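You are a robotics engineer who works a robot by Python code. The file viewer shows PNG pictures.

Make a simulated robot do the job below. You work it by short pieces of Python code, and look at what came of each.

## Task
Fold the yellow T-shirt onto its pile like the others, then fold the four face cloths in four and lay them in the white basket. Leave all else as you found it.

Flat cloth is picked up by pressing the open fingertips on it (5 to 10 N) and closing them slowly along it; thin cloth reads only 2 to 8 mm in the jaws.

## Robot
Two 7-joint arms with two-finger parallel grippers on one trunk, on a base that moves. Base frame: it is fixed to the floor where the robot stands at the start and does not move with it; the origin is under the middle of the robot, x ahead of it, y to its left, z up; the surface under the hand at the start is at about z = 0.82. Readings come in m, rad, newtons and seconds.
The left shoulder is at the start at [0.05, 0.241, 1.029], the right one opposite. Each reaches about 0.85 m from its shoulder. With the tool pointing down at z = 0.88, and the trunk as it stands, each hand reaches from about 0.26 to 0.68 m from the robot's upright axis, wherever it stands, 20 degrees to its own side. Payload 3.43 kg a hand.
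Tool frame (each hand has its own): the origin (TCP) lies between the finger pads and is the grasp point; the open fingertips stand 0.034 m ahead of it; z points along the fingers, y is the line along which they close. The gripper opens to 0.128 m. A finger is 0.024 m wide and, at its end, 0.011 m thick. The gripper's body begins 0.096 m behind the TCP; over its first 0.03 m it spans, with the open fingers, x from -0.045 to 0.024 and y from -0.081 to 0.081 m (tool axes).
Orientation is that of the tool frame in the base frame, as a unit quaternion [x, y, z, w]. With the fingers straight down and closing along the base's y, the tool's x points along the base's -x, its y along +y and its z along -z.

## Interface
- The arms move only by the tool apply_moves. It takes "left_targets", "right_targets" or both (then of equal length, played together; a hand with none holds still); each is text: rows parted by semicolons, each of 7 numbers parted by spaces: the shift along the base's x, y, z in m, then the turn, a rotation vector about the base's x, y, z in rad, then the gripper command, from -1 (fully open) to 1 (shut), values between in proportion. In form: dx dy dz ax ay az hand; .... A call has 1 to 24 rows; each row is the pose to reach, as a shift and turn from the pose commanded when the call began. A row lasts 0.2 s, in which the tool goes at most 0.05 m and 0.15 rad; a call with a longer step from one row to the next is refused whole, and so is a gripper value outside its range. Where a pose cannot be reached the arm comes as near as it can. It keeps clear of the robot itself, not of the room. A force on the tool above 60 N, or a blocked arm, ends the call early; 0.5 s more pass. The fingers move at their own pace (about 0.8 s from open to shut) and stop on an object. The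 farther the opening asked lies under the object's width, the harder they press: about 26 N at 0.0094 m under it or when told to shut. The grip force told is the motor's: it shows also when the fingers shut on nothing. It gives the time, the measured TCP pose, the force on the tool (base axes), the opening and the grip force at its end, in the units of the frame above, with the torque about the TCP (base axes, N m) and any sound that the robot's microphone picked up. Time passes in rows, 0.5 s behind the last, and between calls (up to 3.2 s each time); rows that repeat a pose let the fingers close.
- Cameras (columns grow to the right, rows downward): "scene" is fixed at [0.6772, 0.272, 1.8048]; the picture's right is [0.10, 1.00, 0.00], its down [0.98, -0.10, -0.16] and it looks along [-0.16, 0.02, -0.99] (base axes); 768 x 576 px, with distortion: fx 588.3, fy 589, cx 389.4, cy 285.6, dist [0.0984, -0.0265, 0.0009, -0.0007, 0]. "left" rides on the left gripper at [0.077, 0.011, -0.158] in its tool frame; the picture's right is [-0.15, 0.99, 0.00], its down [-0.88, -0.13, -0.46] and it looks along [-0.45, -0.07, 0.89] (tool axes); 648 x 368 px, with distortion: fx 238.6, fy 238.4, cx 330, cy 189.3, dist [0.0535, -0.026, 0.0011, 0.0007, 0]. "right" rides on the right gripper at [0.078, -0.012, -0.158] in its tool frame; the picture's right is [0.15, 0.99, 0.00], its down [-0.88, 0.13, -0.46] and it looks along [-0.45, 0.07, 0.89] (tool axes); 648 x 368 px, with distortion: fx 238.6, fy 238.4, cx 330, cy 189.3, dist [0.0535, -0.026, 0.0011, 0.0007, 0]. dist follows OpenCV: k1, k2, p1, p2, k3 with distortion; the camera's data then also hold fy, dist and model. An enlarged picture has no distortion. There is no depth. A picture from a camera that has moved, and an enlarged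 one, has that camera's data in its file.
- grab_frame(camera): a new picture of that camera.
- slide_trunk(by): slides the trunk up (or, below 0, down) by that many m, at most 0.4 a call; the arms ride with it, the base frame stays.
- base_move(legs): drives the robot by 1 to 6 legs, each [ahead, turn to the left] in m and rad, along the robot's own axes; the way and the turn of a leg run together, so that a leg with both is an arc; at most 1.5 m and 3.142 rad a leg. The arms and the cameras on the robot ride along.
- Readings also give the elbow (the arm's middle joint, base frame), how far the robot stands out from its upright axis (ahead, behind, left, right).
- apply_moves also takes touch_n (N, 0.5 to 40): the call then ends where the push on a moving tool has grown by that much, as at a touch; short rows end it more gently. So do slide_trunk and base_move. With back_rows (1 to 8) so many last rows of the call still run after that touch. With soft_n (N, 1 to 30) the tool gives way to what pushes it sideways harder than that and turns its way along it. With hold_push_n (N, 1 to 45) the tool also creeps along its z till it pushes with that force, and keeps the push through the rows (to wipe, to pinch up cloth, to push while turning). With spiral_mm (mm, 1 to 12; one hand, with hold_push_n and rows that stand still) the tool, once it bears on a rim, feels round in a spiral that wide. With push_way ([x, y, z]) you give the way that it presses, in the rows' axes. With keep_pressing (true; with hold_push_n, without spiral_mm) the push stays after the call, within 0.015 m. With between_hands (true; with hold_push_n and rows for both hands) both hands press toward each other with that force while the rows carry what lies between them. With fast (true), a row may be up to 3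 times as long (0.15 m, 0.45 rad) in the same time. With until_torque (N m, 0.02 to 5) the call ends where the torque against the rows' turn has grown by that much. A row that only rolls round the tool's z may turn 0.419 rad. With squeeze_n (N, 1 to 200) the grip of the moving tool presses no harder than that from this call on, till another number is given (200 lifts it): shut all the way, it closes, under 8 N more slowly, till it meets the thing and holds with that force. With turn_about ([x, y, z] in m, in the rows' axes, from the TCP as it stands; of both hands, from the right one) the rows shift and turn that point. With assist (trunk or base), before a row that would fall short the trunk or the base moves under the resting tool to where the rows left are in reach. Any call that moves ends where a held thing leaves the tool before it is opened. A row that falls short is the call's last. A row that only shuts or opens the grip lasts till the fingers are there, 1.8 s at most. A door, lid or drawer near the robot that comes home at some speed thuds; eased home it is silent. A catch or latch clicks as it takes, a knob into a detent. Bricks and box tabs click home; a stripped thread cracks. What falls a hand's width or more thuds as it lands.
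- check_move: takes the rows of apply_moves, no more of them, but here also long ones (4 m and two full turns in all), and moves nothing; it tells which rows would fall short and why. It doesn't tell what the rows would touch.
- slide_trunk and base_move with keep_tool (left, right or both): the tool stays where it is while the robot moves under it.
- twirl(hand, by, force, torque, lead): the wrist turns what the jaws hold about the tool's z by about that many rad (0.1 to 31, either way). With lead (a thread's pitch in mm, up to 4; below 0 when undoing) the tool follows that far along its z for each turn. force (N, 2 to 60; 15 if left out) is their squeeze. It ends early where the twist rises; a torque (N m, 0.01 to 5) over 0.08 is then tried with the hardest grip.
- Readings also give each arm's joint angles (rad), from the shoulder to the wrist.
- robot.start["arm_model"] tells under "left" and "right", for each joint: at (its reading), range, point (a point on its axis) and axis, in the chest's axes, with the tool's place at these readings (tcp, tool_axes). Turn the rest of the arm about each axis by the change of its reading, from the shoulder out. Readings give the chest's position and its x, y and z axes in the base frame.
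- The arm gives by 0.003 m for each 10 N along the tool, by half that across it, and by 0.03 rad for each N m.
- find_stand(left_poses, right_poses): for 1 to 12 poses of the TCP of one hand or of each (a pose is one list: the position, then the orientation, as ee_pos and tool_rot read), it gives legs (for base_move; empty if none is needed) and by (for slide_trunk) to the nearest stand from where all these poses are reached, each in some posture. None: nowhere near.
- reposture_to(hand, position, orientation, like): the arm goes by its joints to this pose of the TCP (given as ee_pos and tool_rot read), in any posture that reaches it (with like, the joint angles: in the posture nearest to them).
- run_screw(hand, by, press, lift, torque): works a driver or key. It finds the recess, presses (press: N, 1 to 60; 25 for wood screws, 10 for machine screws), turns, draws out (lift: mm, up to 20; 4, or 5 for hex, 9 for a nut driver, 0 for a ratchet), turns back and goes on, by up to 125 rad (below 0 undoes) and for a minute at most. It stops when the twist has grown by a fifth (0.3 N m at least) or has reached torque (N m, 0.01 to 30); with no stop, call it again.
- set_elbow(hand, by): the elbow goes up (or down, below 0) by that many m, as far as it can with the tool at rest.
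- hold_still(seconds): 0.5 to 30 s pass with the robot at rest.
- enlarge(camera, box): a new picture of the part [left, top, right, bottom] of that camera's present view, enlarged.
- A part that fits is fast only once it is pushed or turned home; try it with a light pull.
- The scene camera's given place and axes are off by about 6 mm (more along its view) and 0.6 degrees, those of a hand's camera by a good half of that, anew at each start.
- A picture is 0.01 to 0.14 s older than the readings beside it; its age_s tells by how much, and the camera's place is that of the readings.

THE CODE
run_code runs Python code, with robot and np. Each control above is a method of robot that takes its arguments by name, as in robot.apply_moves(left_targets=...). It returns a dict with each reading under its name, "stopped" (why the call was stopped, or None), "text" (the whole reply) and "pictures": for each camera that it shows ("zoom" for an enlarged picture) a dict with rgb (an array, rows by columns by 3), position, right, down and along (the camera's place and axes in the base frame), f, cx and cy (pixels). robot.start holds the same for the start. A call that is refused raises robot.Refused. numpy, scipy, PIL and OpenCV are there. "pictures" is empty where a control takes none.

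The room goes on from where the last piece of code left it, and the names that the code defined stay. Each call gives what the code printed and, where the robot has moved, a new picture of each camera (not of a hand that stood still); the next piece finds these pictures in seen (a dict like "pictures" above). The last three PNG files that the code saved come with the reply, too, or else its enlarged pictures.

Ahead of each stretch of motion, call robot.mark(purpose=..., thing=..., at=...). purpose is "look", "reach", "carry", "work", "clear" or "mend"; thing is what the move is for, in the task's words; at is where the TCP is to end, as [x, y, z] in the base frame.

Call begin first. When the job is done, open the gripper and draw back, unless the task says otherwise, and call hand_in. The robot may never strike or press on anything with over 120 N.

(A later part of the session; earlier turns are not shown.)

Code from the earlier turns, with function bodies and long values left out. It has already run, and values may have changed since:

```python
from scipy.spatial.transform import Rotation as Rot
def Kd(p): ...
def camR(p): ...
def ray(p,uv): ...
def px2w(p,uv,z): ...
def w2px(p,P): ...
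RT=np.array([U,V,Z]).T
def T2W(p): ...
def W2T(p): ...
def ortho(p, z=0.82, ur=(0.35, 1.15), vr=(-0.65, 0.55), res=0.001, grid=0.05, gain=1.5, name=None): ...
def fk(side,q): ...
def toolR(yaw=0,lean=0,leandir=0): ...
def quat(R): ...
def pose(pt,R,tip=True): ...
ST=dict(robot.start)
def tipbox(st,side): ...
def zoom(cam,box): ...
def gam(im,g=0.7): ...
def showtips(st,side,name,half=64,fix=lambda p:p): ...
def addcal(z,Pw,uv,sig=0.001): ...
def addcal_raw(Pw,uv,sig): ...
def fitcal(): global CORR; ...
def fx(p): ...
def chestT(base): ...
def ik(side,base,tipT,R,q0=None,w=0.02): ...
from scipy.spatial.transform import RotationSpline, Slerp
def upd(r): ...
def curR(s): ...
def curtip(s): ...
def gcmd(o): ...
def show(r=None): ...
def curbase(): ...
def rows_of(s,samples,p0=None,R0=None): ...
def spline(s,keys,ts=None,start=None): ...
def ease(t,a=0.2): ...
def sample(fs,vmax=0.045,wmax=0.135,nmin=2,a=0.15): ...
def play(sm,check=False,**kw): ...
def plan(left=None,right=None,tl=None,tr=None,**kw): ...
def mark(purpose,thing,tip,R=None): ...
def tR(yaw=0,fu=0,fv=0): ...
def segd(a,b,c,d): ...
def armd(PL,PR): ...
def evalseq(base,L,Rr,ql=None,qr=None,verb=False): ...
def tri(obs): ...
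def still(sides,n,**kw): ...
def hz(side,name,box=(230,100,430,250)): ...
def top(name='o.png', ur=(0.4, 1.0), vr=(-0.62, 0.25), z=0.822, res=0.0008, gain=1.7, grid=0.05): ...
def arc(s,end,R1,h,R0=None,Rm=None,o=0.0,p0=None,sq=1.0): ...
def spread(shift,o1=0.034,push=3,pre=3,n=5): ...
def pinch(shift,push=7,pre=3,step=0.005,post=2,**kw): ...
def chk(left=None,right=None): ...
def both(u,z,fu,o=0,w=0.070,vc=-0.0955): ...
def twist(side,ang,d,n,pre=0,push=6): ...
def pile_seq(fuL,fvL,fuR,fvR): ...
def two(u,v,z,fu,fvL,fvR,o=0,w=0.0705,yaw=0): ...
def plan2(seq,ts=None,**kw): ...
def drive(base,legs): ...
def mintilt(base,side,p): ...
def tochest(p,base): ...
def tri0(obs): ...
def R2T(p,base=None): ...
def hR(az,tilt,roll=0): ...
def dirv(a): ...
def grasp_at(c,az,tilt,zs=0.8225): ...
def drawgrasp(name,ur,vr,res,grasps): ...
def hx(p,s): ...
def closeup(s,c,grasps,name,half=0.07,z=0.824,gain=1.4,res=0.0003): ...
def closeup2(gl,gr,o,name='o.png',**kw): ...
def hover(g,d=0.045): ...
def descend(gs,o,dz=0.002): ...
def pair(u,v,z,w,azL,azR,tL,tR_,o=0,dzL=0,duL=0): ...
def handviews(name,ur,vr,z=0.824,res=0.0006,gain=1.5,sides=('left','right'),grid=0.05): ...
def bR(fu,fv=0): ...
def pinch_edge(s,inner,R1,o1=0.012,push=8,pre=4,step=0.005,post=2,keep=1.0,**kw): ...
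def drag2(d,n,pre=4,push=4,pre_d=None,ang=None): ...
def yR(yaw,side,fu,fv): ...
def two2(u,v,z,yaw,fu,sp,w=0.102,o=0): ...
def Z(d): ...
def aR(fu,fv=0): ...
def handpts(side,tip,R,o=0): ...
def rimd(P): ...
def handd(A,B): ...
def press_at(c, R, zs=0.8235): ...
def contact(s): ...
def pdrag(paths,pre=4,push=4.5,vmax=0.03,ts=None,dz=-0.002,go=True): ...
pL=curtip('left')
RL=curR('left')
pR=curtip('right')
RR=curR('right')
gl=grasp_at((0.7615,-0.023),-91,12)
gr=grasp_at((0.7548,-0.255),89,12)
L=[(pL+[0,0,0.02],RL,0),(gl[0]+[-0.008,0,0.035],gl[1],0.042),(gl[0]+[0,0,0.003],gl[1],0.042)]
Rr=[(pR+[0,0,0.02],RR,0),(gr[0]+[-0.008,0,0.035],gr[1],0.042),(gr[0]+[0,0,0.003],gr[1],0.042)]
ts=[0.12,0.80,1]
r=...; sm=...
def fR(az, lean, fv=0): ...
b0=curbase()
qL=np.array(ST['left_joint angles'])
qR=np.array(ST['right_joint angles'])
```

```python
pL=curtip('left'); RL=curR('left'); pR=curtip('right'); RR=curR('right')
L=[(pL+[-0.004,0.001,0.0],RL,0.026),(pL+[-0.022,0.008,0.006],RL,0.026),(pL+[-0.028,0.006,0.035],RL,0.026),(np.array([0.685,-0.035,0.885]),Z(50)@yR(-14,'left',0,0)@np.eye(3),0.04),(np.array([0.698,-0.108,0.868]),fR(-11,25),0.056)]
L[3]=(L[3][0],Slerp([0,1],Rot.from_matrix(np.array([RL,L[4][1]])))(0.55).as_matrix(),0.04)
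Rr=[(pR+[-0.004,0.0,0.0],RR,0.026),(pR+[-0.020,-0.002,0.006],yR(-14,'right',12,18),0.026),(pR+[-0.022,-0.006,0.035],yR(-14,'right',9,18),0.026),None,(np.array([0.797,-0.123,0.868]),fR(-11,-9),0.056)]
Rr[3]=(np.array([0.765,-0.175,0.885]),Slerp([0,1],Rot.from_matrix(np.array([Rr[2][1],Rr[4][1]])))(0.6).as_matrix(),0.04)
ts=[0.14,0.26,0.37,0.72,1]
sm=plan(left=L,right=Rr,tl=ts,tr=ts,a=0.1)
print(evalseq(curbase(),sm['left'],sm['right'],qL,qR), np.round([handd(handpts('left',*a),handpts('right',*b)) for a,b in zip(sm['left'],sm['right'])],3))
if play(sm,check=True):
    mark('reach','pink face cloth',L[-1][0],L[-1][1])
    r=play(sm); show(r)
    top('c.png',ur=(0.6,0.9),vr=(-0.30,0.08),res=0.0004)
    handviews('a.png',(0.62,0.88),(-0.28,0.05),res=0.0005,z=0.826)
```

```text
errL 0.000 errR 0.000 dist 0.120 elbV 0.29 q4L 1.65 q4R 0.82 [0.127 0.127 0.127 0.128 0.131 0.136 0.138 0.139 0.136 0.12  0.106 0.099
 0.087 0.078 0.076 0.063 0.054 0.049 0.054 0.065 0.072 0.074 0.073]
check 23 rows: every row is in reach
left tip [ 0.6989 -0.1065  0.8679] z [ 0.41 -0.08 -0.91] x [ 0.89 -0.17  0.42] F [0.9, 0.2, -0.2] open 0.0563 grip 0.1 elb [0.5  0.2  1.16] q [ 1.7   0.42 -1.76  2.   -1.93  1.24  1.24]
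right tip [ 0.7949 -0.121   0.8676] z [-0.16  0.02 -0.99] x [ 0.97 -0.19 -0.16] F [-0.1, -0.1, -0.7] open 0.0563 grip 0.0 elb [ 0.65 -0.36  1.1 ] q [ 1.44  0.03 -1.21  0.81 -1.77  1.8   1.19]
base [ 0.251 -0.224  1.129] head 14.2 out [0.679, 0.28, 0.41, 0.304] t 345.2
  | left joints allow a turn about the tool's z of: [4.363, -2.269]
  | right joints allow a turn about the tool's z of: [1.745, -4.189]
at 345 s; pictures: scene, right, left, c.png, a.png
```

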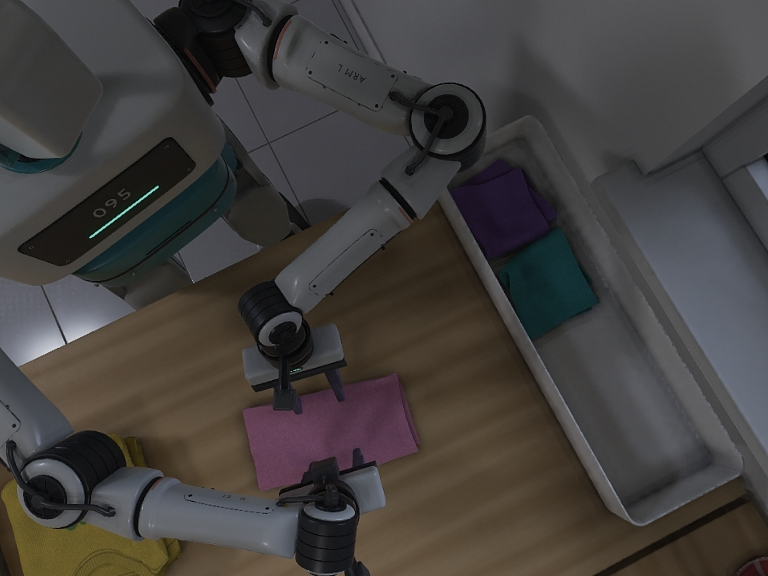

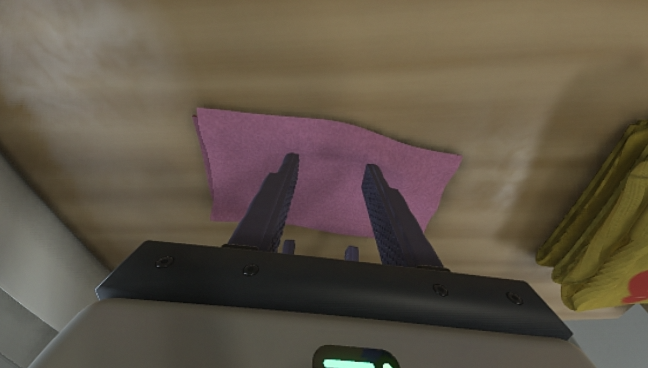

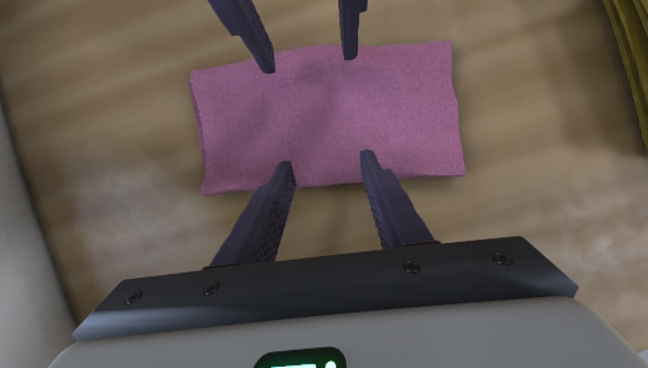

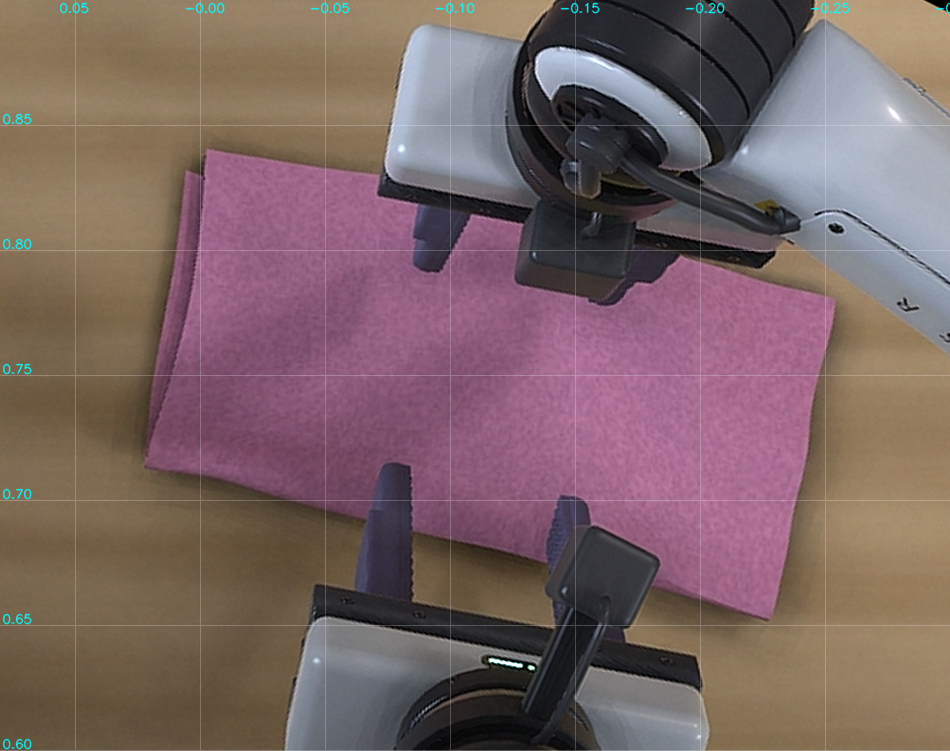

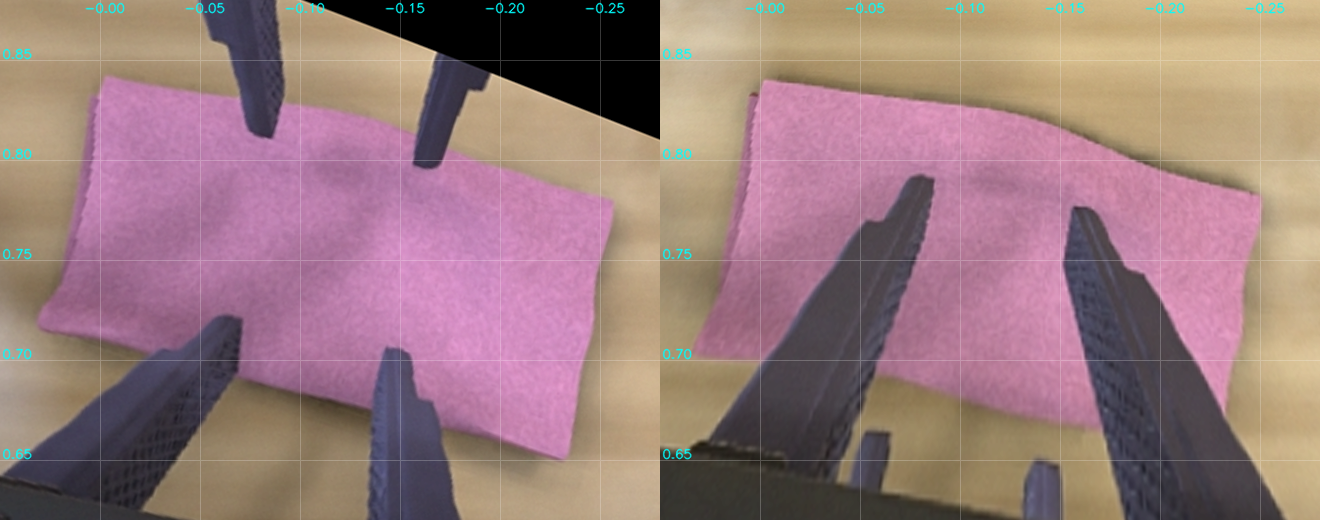

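```python
RA=fR(-11,24); RB=fR(-11,-9)
A=press_at((0.697,-0.105),RA,0.8255); B=press_at((0.801,-0.1225),RB,0.8255); print(A,B)
sm=plan(left=[(A+[0,0,0.016],RA,0.056),(A+[0,0,0.002],RA,0.056)],right=[(B+[0,0,0.016],RB,0.056),(B+[0,0,0.002],RB,0.056)],vmax=0.014,nmin=4)
if play(sm,check=True):
    mark('reach','pink face cloth',A,RA)
    r=play(sm); show(r)
    r=pinch({'left':[-0.001,0,0],'right':[0.001,0,0]},push=9,push_way=[0,0,-1],step=0.006); show(r)
    top('c.png',ur=(0.6,0.9),vr=(-0.30,0.08),res=0.0004)
    hz('left','a.png',(170,10,500,230))
```

```text
[ 0.70686437 -0.10691744  0.8299741 ] [ 0.79033504 -0.12042694  0.82722078]
check 4 rows: every row is in reach
left tip [ 0.7077 -0.1087  0.8323] z [ 0.41 -0.07 -0.91] x [ 0.89 -0.17  0.41] F [0.9, 0.4, 2.8] open 0.0563 grip 0.0 elb [0.5  0.19 1.14] q [ 1.63  0.39 -1.8   1.95 -2.01  1.2   1.25]
right tip [ 0.7925 -0.1219  0.8281] z [-0.15  0.03 -0.99] x [ 0.97 -0.19 -0.15] F [1.0, -0.3, 0.9] open 0.0562 grip 0.1 elb [ 0.65 -0.37  1.07] q [ 1.37  0.05 -1.24  0.86 -1.79  1.73  1.21]
base [ 0.251 -0.224  1.13 ] head 14.2 out [0.673, 0.28, 0.401, 0.311] t 346.4
  | left joints allow a turn about the tool's z of: [4.538, -2.618]
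  | right joints allow a turn about the tool's z of: [1.745, -4.189]
left tip [ 0.7083 -0.1086  0.8301] z [ 0.41 -0.08 -0.91] x [ 0.89 -0.17  0.42] F [3.2, 0.4, 8.1] open 0.01 grip 22.5 elb [0.5  0.19 1.14] q [ 1.62  0.4  -1.8   1.95 -2.02  1.2   1.25]
right tip [ 0.7913 -0.1207  0.8264] z [-0.15  0.04 -0.99] x [ 0.97 -0.18 -0.15] F [-1.2, 1.2, 8.9] open 0.0115 grip 16.4 elb [ 0.65 -0.37  1.07] q [ 1.36  0.06 -1.24  0.86 -1.79  1.72  1.2 ]
base [ 0.25  -0.224  1.129] head 14.2 out [0.673, 0.28, 0.403, 0.312] t 349.9
  | left_mean force: [3.07, 0.91, 8.23]
  | right_mean force: [-1.52, 0.88, 8.65]
  | left joints allow a turn about the tool's z of: [4.538, -2.618]
  | right joints allow a turn about the tool's z of: [1.745, -4.189]
at 350 s; pictures: scene, right, left, c.png, a.png
```

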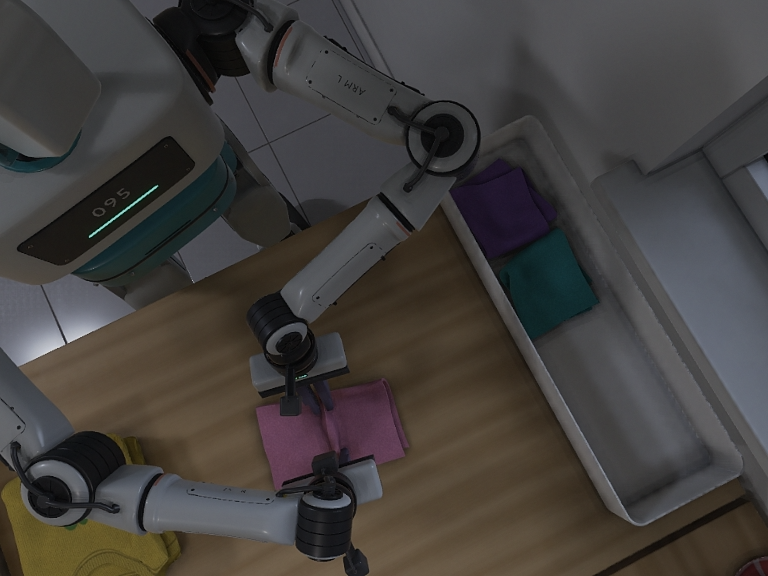

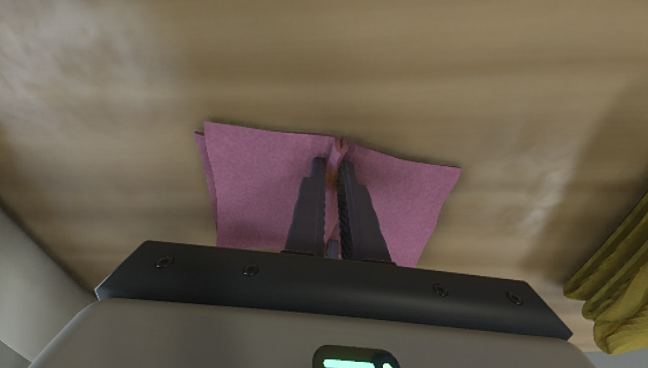

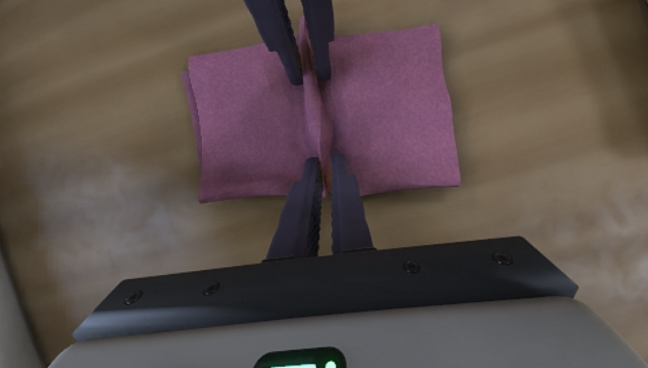

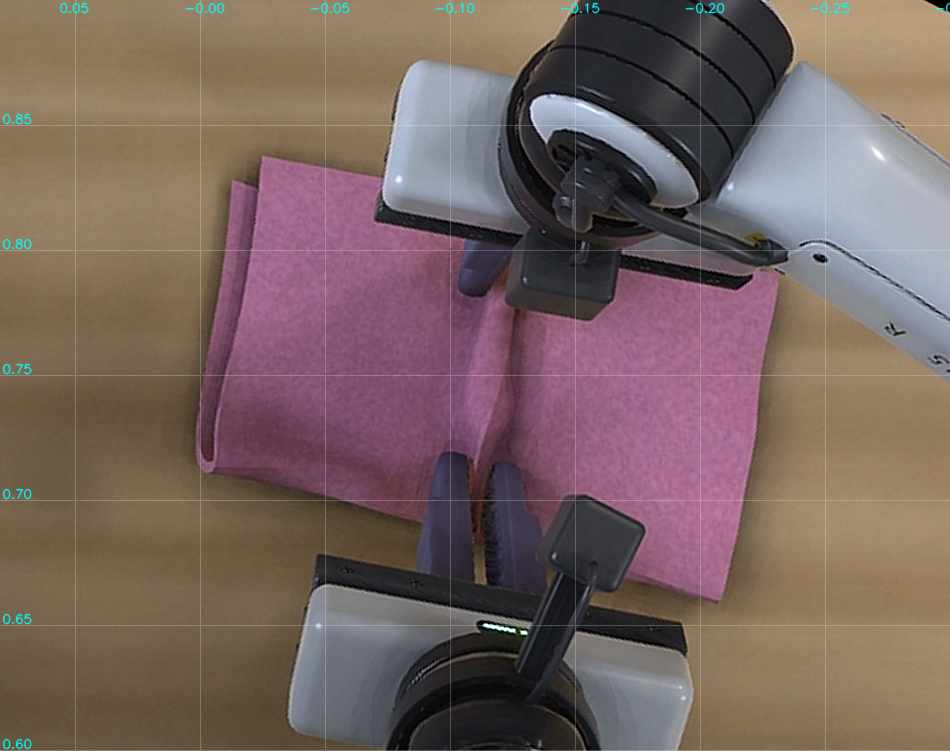

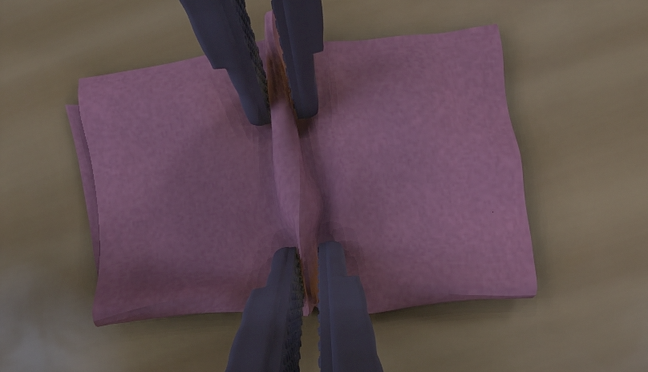

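```python
pA,RA,pB,RB=curtip('left'),curR('left'),curtip('right'),curR('right')
c0=(pA+pB)/2; e=pB-pA; e[2]=0; e/=np.linalg.norm(e); print(c0,e)
def rigid(c,phi,dyaw=0):
    Q=Z(dyaw)@Rot.from_rotvec(e*np.radians(phi)).as_matrix(); Qw=RT@Q@RT.T; c=np.array(c)
    return (c+Q@(pA-c0),Qw@RA,0),(c+Q@(pB-c0),Qw@RB,0)
up=[rigid((0.746,-0.112,0.88),0),rigid((0.728,-0.097,0.938),4),rigid((0.718,-0.088,0.952),8)]
lay=[rigid((0.716,-0.094,0.928),10),rigid((0.711,-0.126,0.891),14),rigid((0.705,-0.168,0.857),17),rigid((0.700,-0.203,0.840),19)]
print(evalseq(curbase(),[a for a,b in up+lay],[b for a,b in up+lay],np.array(ST['left_joint angles']),np.array(ST['right_joint angles']),verb=True))
sm=plan2(up,vmax=0.026)
if play(sm,check=True) and chk([a for a,b in up+lay],[b for a,b in up+lay]):
    mark('work','pink face cloth',lay[-1][0][0],lay[-1][0][1])
    r=play(sm); print(ST['left_opening'],ST['right_opening'],r['stopped'])
    hz('left','a.png',(170,10,500,230))
    sm=plan2(lay,vmax=0.022)
    if ST['left_opening']>0.007 and ST['right_opening']>0.007 and play(sm,check=True):
        r=play(sm)
show(r)
top('c.png',ur=(0.58,0.84),vr=(-0.30,0.0),res=0.0004)
hz('left','b.png',(130,10,460,230))
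```

```text
[ 0.74981096 -0.11462856  0.82827118] [ 0.98956655 -0.14407652  0.        ]
[0.    0.    0.103 0.197 1.983 0.884] [ 1.71  0.42 -1.73  1.98 -1.9   1.26  1.21] [ 1.44  0.05 -1.2   0.88 -1.75  1.8   1.23]
[0.    0.    0.103 0.2   2.042 1.002] [ 1.84  0.44 -1.65  2.04 -1.77  1.39  1.19] [ 1.5   0.08 -1.13  1.   -1.7   1.85  1.33]
[0.    0.    0.103 0.195 2.069 1.103] [ 1.89  0.43 -1.65  2.07 -1.74  1.45  1.2 ] [ 1.48  0.12 -1.09  1.1  -1.68  1.82  1.39]
[0.    0.    0.103 0.182 2.076 1.2  ] [ 1.86  0.38 -1.7   2.08 -1.8   1.46  1.26] [ 1.42  0.18 -1.09  1.2  -1.69  1.77  1.4 ]
[0.    0.    0.103 0.134 2.026 1.41 ] [ 1.81  0.2  -1.77  2.03 -1.89  1.49  1.38] [ 1.29  0.34 -1.07  1.41 -1.7   1.68  1.4 ]
[0.    0.    0.103 0.076 1.921 1.575] [ 1.75 -0.   -1.82  1.92 -1.93  1.53  1.47] [ 1.16  0.51 -1.05  1.58 -1.71  1.6   1.36]
[0.    0.    0.103 0.03  1.811 1.673] [ 1.72 -0.15 -1.84  1.81 -1.94  1.56  1.5 ] [ 1.08  0.64 -1.02  1.67 -1.69  1.55  1.31]
errL 0.000 errR 0.000 dist 0.103 elbV 0.20 q4L 1.81 q4R 0.88
check 7 rows: every row is in reach
every row is in reach
0.009 0.01 None
check 10 rows: every row is in reach
left tip [ 0.6601 -0.1952  0.8406] z [ 0.45  0.22 -0.86] x [ 0.87 -0.3   0.38] F [-0.3, 1.8, 4.6] open 0.0091 grip 20.1 elb [0.55 0.03 1.17] q [ 1.72 -0.15 -1.85  1.82 -1.93  1.55  1.51]
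right tip [ 0.7414 -0.2081  0.8375] z [-0.1   0.35 -0.93] x [ 0.98 -0.14 -0.16] F [-0.4, 0.2, 0.6] open 0.0101 grip 20.0 elb [ 0.63 -0.56  1.03] q [ 1.14  0.67 -1.11  1.68 -1.65  1.49  1.32]
base [ 0.251 -0.224  1.13 ] head 14.2 out [0.579, 0.28, 0.299, 0.491] t 354.5
  | left joints allow a turn about the tool's z of: [4.538, -1.745]
  | right joints allow a turn about the tool's z of: [1.745, -4.189]
at 354 s; pictures: scene, right, left, a.png, c.png, b.png
```

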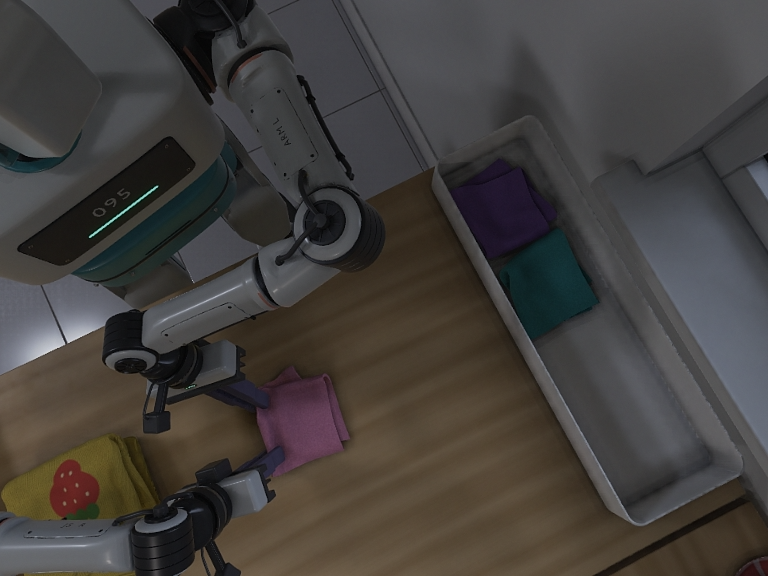

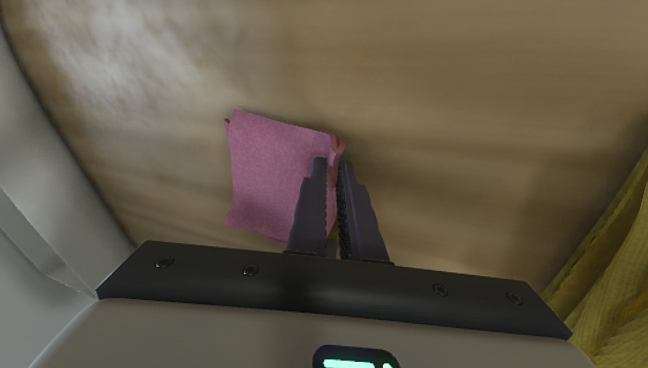

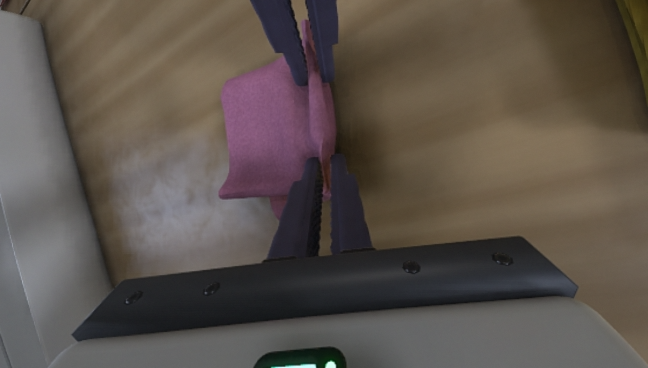

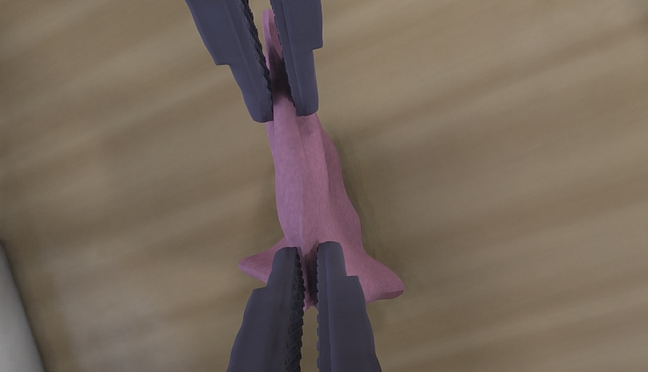

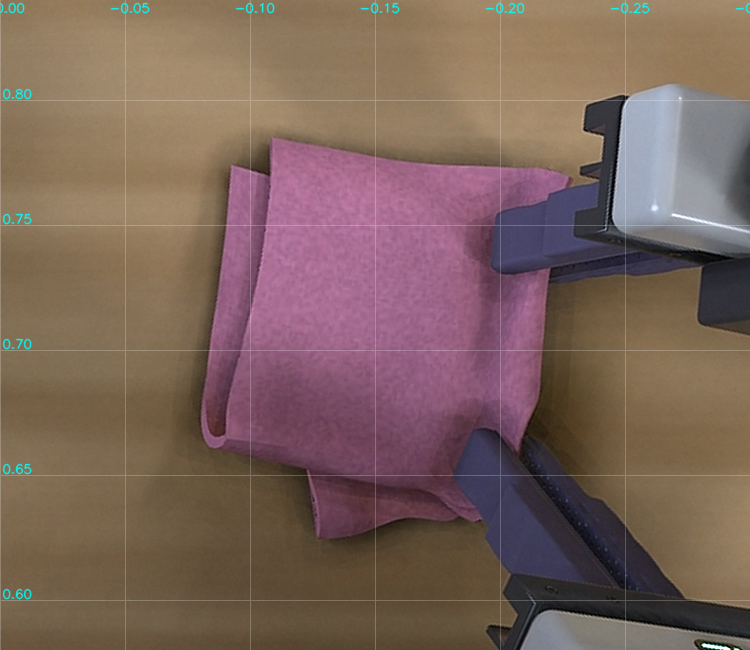

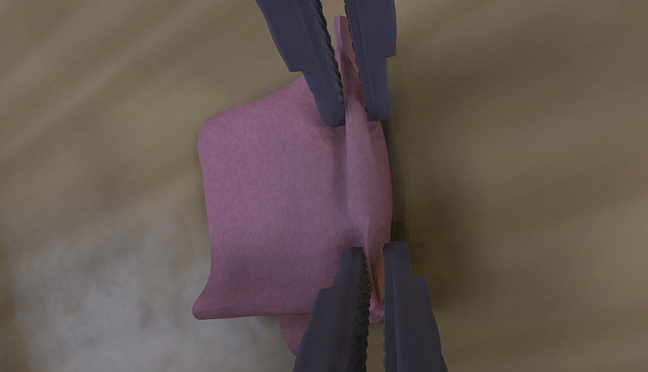

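```python
fix=[rigid((0.699,-0.207,0.875),20),rigid((0.696,-0.232,0.878),22),rigid((0.693,-0.252,0.866),23)]
sm=plan2(fix,vmax=0.018)
print(evalseq(curbase(),sm['left'],sm['right'],np.array(ST['left_joint angles']),np.array(ST['right_joint angles'])))
if play(sm,check=True):
    mark('mend','pink face cloth',fix[-1][0][0],fix[-1][0][1])
    r=play(sm); show(r)
    top('c.png',ur=(0.58,0.84),vr=(-0.34,-0.04),res=0.0004)
    hz('left','b.png',(150,40,480,280))
```

```text
errL 0.000 errR 0.000 dist 0.102 elbV 0.03 q4L 1.64 q4R 1.68
check 7 rows: left hand would fall short: row 6, 7 (row 6: the arm would meet the robot's body; short by 0.005 m and 0.0 rad; no clear posture reaches the last pose from here; it does with the base -0.1 m ahead and 0.0 to the left and the trunk moved by -0.15; it does with the tool turned by [0.035, -0.244, -0.105] rad about the base axes; with assist the robot looks for a place from which the rows are in reach)
at 354 s; pictures: scene
```

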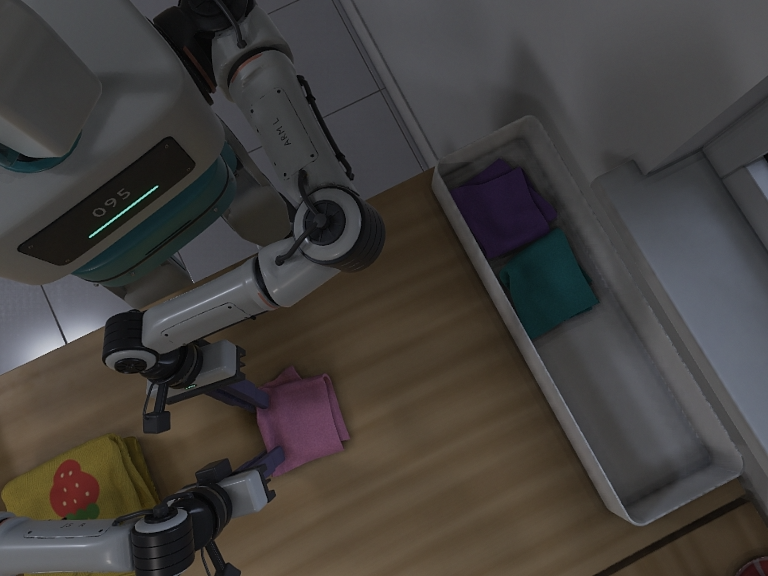

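```python
fix=[rigid((0.700,-0.207,0.875),17),rigid((0.698,-0.230,0.878),16),rigid((0.696,-0.248,0.866),15)]
sm=plan2(fix,vmax=0.018)
if play(sm,check=True):
    mark('mend','pink face cloth',fix[-1][0][0],fix[-1][0][1])
    r=play(sm); show(r)
    top('c.png',ur=(0.58,0.84),vr=(-0.34,-0.04),res=0.0004)
    hz('left','b.png',(150,40,480,280))
```

```text
check 6 rows: every row is in reach
left tip [ 0.654  -0.2437  0.8673] z [ 0.44  0.16 -0.88] x [ 0.88 -0.28  0.39] F [1.3, -0.5, -0.5] open 0.0084 grip 19.8 elb [0.55 0.01 1.18] q [ 1.74 -0.23 -1.75  1.73 -1.87  1.56  1.5 ]
right tip [ 0.7376 -0.2547  0.8648] z [-0.11  0.3  -0.95] x [ 0.98 -0.14 -0.16] F [-1.4, -0.4, -0.1] open 0.01 grip 19.3 elb [ 0.63 -0.59  1.05] q [ 1.19  0.76 -1.08  1.73 -1.58  1.6   1.31]
base [ 0.252 -0.224  1.13 ] head 14.2 out [0.571, 0.28, 0.302, 0.513] t 356.1
  | left joints allow a turn about the tool's z of: [3.665, -1.745]
  | right joints allow a turn about the tool's z of: [1.571, -4.189]
at 356 s; pictures: scene, right, left, c.png, b.png
```

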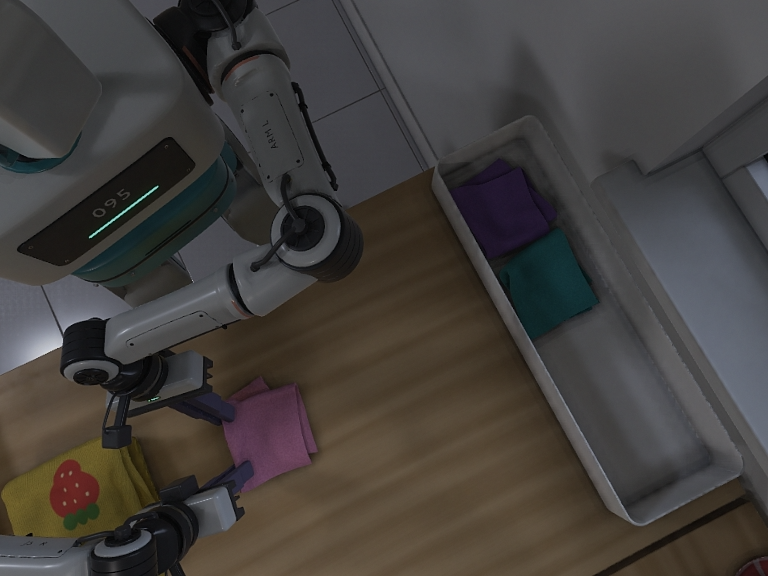

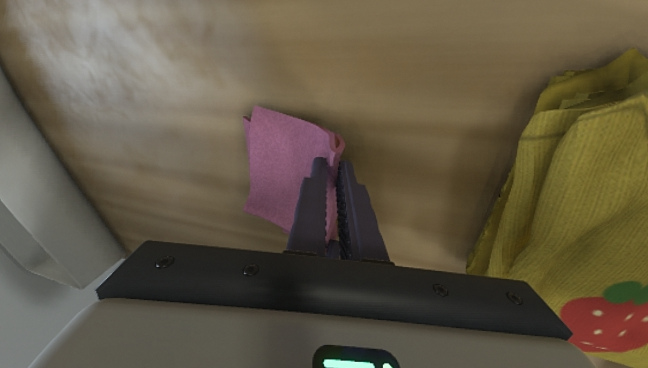

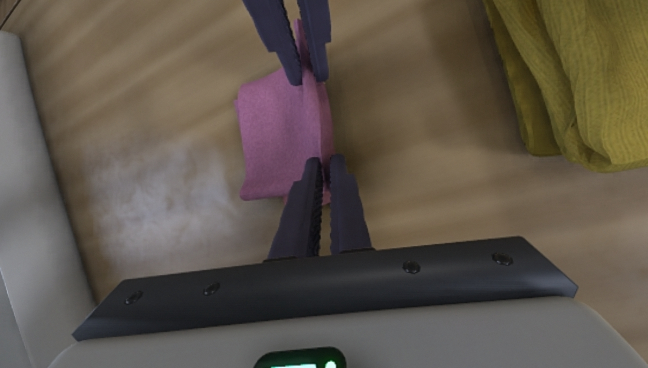

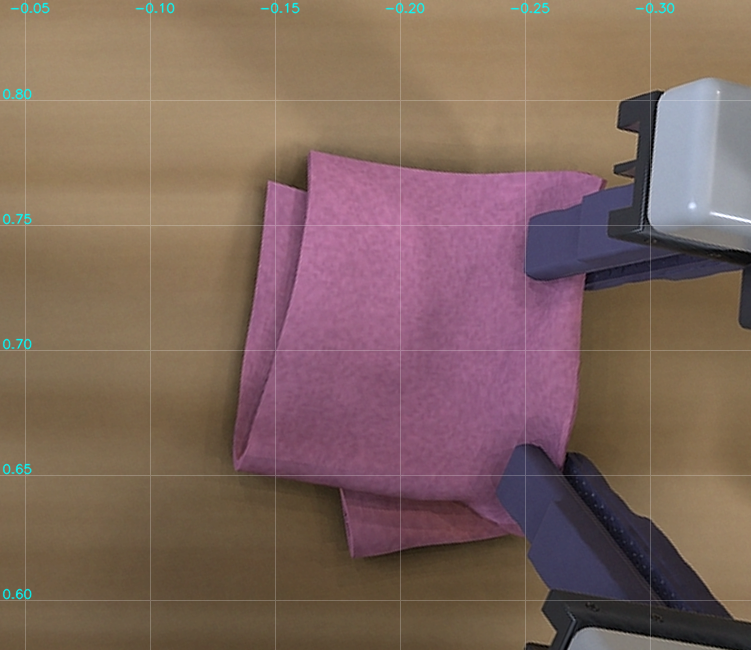

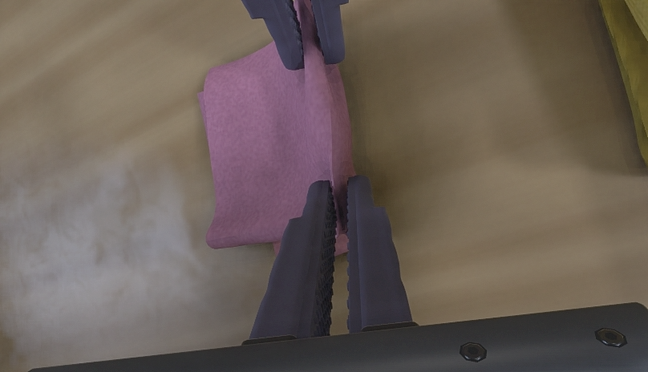

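```python
d=rigid((0.695,-0.254,0.846),15); s1=rigid((0.695,-0.257,0.846),15); s2=rigid((0.696,-0.272,0.853),11); s3=rigid((0.697,-0.272,0.89),6)
L=[d[0],(s1[0][0],s1[0][1],0.032),(s2[0][0],s2[0][1],0.032),(s3[0][0],s3[0][1],0.032),(np.array([0.64,-0.15,0.90]),hR(-35,20),0.032)]
Rr=[d[1],(s1[1][0],s1[1][1],0.032),(s2[1][0],s2[1][1],0.032),(s3[1][0],s3[1][1],0.032),(np.array([0.765,-0.30,0.925]),hR(15,8),0.032)]
ts=[0.16,0.34,0.47,0.62,1]
sm=plan(left=L,right=Rr,tl=ts,tr=ts,a=0.1,nmin=14)
print(np.round([handd(handpts('left',*a),handpts('right',*b)) for a,b in zip(sm['left'],sm['right'])],3))
if play(sm,check=True):
    mark('clear','pink face cloth',L[-1][0],L[-1][1])
    r=play(sm); show(r)
    top('c.png',ur=(0.58,0.84),vr=(-0.36,-0.06),res=0.0004)
    handviews('a.png',(0.58,0.82),(-0.34,-0.08),res=0.0004,z=0.83)
```

```text
[0.055 0.055 0.056 0.056 0.055 0.055 0.055 0.055 0.05  0.041 0.032 0.027
 0.045 0.059]
check 14 rows: every row is in reach
left tip [ 0.6389 -0.1509  0.9009] z [ 0.28 -0.21 -0.94] x [ 0.77 -0.54  0.35] F [-0.2, -0.2, 0.1] open 0.0314 grip 0.1 elb [0.5  0.2  1.16] q [ 1.68  0.43 -1.6   2.09 -1.74  1.29  0.85]
right tip [ 0.766  -0.2994  0.923 ] z [ 0.14  0.03 -0.99] x [0.95 0.26 0.14] F [0.2, -0.3, 0.4] open 0.0322 grip 0.0 elb [ 0.64 -0.58  1.11] q [ 1.45  0.75 -1.21  1.84 -1.71  1.78  1.02]
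base [ 0.251 -0.225  1.13 ] head 14.2 out [0.552, 0.28, 0.407, 0.508] t 359.4
  | left joints allow a turn about the tool's z of: [3.84, -2.443]
  | right joints allow a turn about the tool's z of: [1.92, -4.014]
at 359 s; pictures: scene, right, left, c.png, a.png
```

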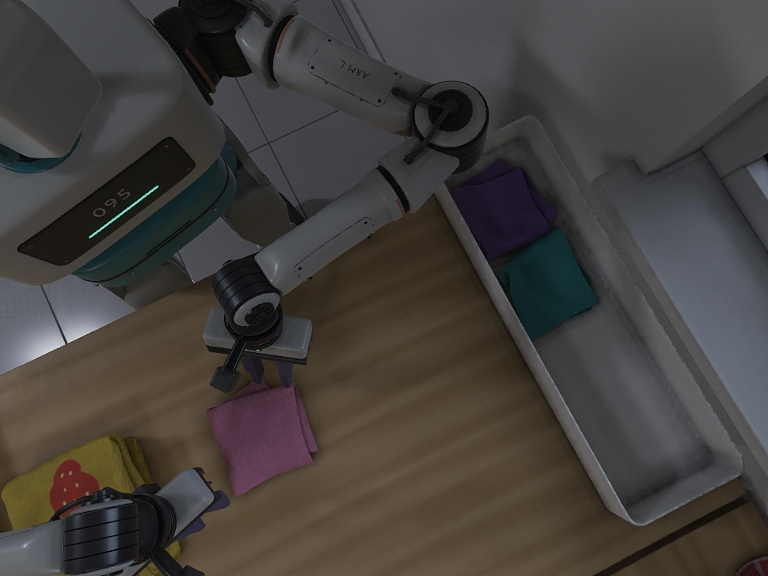

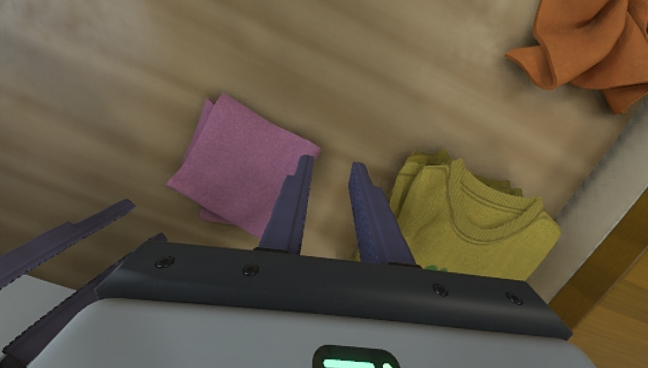

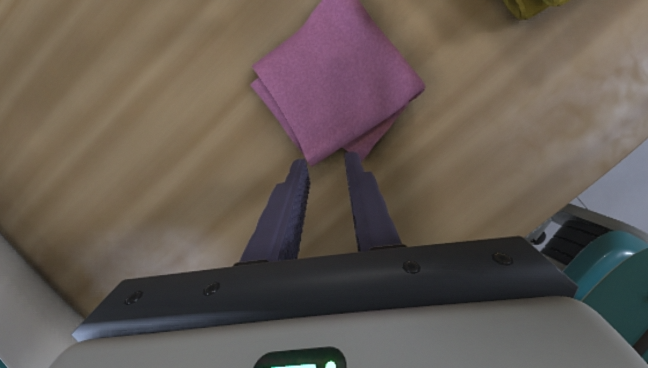

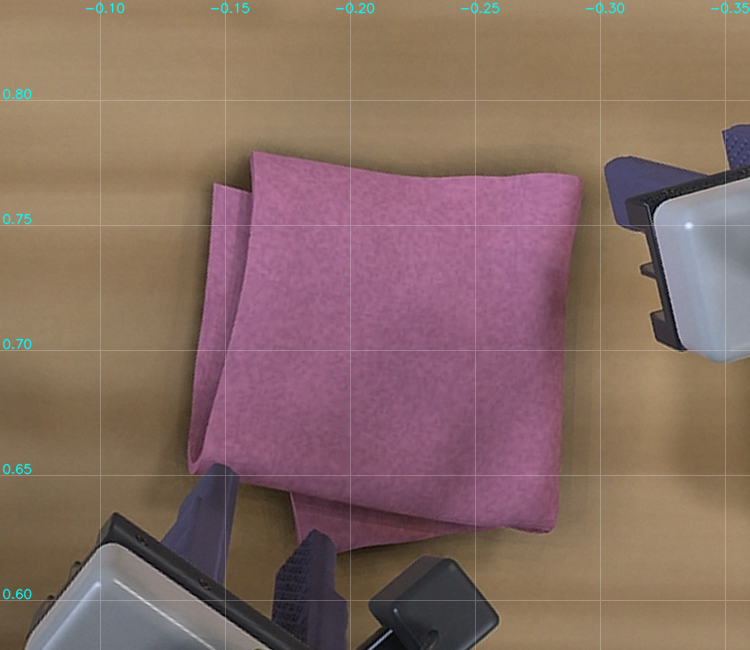

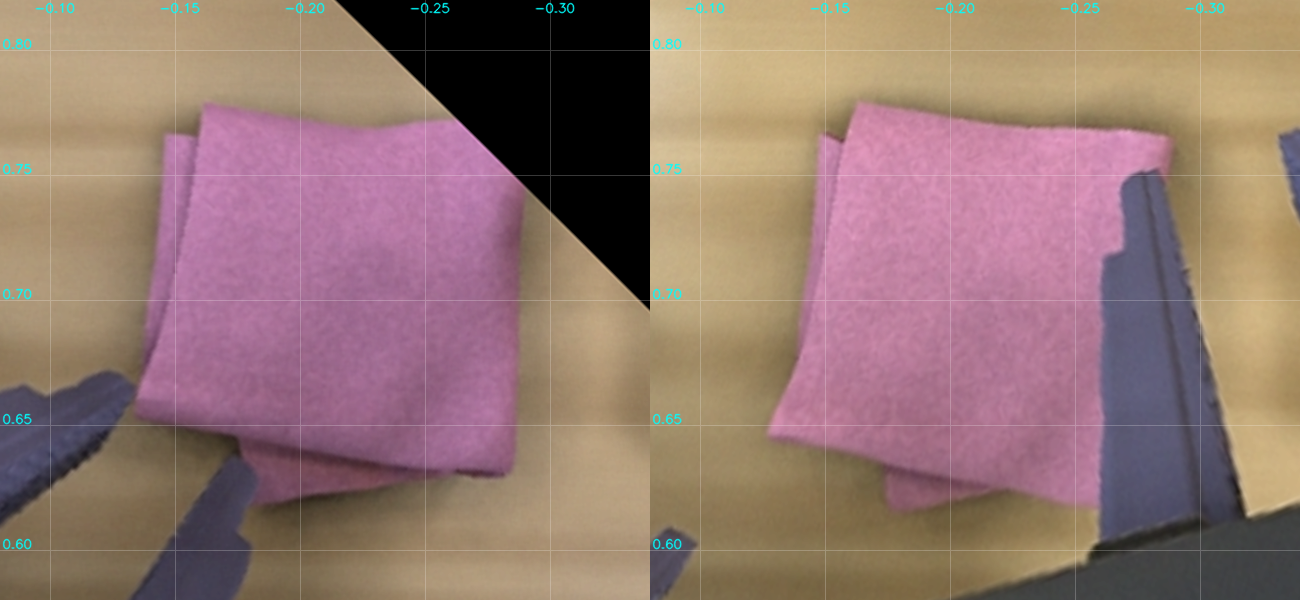

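```python
R0=fR(-5,0,-8); R1=fR(-5,0,-25)
g=np.array([0.682,-0.1425,0.8275])
L=[(g+[-0.003,0.002,0.025],R0,0.04),(g+[0,0,0.002],R0,0.04)]
sm=plan(left=L,vmax=0.03,nmin=6)
HR=handpts('right',curtip('right'),curR('right'),0.032)
print(min(handd(HR,handpts('left',*x)) for x in sm['left']))
if play(sm,check=True):
    mark('mend','pink face cloth',g,R0)
    r=play(sm); show(r)
    hz('left','a.png',(220,60,460,230))
    handviews('b.png',(0.58,0.82),(-0.32,-0.08),res=0.0004,z=0.83)
```

```text
0.03569198732412223
check 7 rows: every row is in reach
left tip [ 0.6813 -0.1417  0.8303] z [-0.03 -0.14 -0.99] x [ 1.   -0.1  -0.01] F [-0.4, -0.1, 0.4] open 0.0396 grip 0.0 elb [0.53 0.15 1.12] q [ 1.56  0.24 -1.66  1.55 -1.49  1.37  0.96]
right tip [ 0.7666 -0.2986  0.9254] z [ 0.14  0.04 -0.99] x [0.96 0.26 0.14] F [0.0, 0.6, 0.7] open 0.0322 grip 0.1 elb [ 0.64 -0.58  1.11] q [ 1.45  0.75 -1.21  1.84 -1.71  1.78  1.02]
base [ 0.251 -0.225  1.13 ] head 14.2 out [0.551, 0.28, 0.354, 0.507] t 361.4
  | left joints allow a turn about the tool's z of: [3.84, -2.094]
at 361 s; pictures: scene, left, a.png, b.png
```

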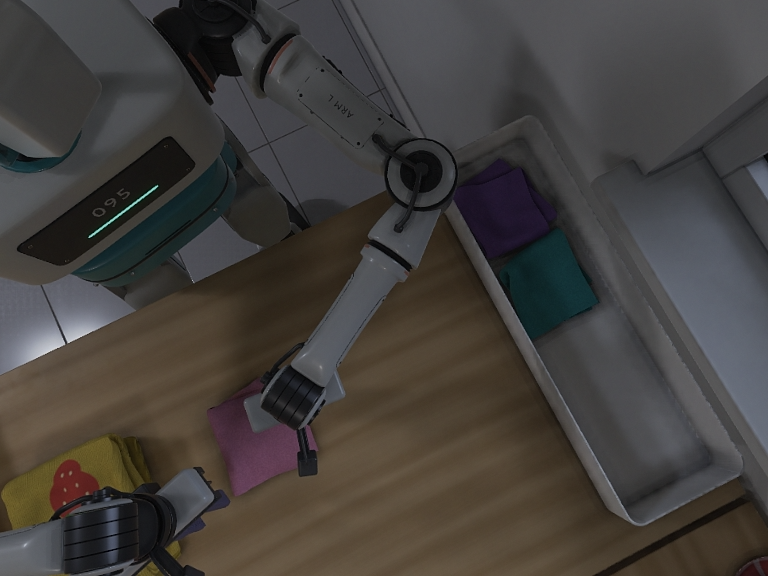

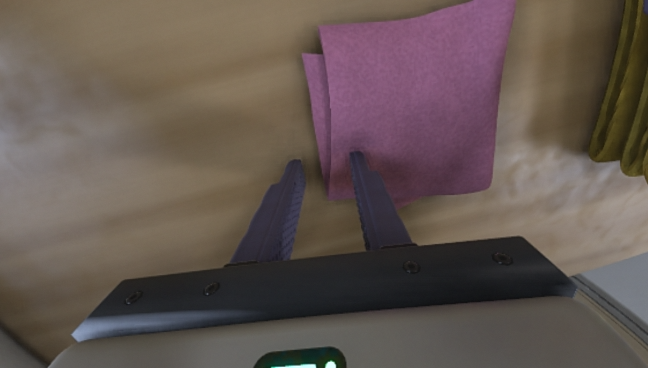

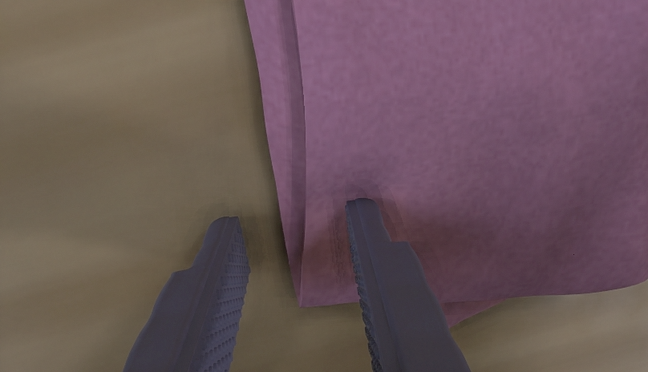

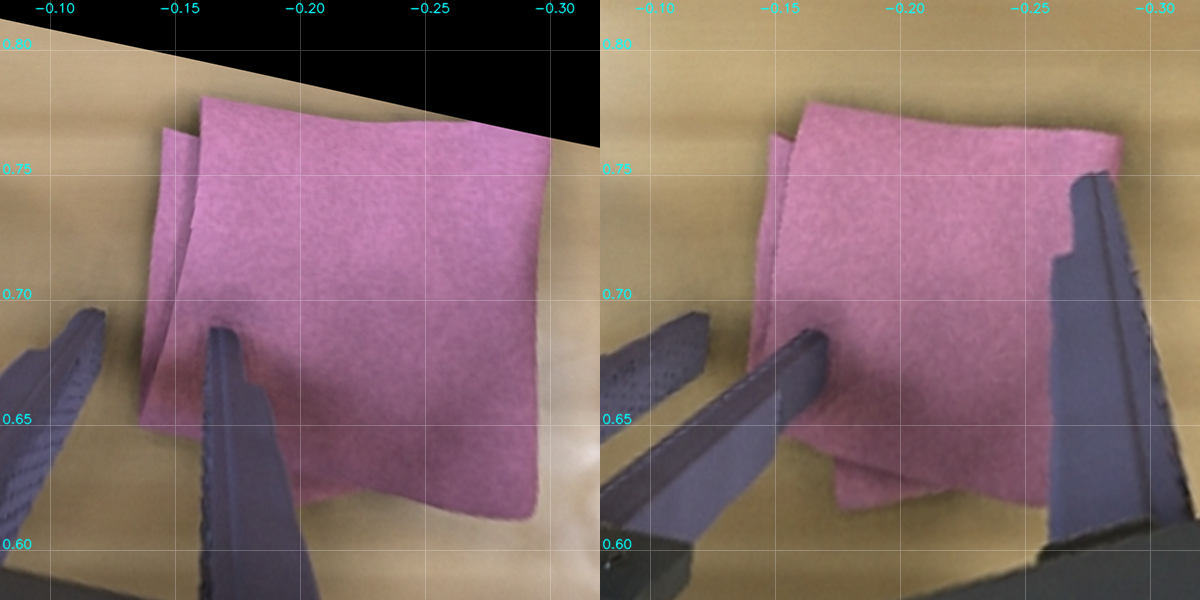

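```python
r=pinch_edge('left',[0,-1,0],fR(-5,0,-9),o1=0.012,push=7,pre=4); show(r)
hz('left','a.png',(220,60,460,230))
p=curtip('left'); pk=p.copy()
if 0.0025<ST['left_opening']<0.009:
    L=[(p+[-0.004,-0.012,0.035],fR(-3,0,-14),0),(p+[-0.022,-0.046,0.058],fR(3,0,-20),0),(p+[-0.033,-0.045,0.04],fR(6,0,-22),0)]
    sm=plan(left=L,vmax=0.02)
    print(min(handd(HR,handpts('left',*x)) for x in sm['left']))
    if play(sm,check=True):
        r=play(sm); show(r)
        hz('left','a.png',(220,40,520,260))
top('c.png',ur=(0.58,0.84),vr=(-0.36,-0.06),res=0.0004)
handviews('b.png',(0.58,0.82),(-0.32,-0.08),res=0.0004,z=0.825)
```

```text
left tip [ 0.6804 -0.1556  0.8265] z [ 0.   -0.16 -0.99] x [ 1.   -0.08  0.01] F [1.6, 0.3, 7.6] open 0.004 grip 25.6 elb [0.53 0.15 1.12] q [ 1.55  0.23 -1.66  1.57 -1.52  1.33  1.01]
right tip [ 0.7663 -0.2988  0.9257] z [ 0.14  0.04 -0.99] x [0.96 0.26 0.14] F [-0.2, -0.9, 0.5] open 0.0322 grip 0.0 elb [ 0.64 -0.58  1.11] q [ 1.45  0.75 -1.21  1.84 -1.71  1.78  1.02]
base [ 0.251 -0.225  1.13 ] head 14.2 out [0.551, 0.28, 0.35, 0.507] t 364.8
  | left_mean force: [0.55, -0.22, 7.36]
  | right_mean force: [0.23, 0.29, 0.28]
  | left joints allow a turn about the tool's z of: [4.014, -1.92]
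0.009978686326428345
check 7 rows: every row is in reach
left tip [ 0.6458 -0.2019  0.8621] z [ 0.03 -0.37 -0.93] x [ 0.99  0.1  -0.01] F [-0.6, -0.7, -0.7] open 0.0035 grip 26.5 elb [0.52 0.17 1.11] q [ 1.52  0.33 -1.57  1.78 -1.5   1.2   1.29]
right tip [ 0.7667 -0.2987  0.9256] z [ 0.14  0.04 -0.99] x [0.96 0.26 0.14] F [0.2, -0.2, 0.1] open 0.0322 grip 0.0 elb [ 0.64 -0.58  1.11] q [ 1.45  0.75 -1.21  1.84 -1.71  1.78  1.02]
base [ 0.251 -0.225  1.13 ] head 14.2 out [0.551, 0.28, 0.372, 0.508] t 366.7
  | left joints allow a turn about the tool's z of: [4.189, -1.745]
at 367 s; pictures: scene, left, a.png, c.png, b.png
```

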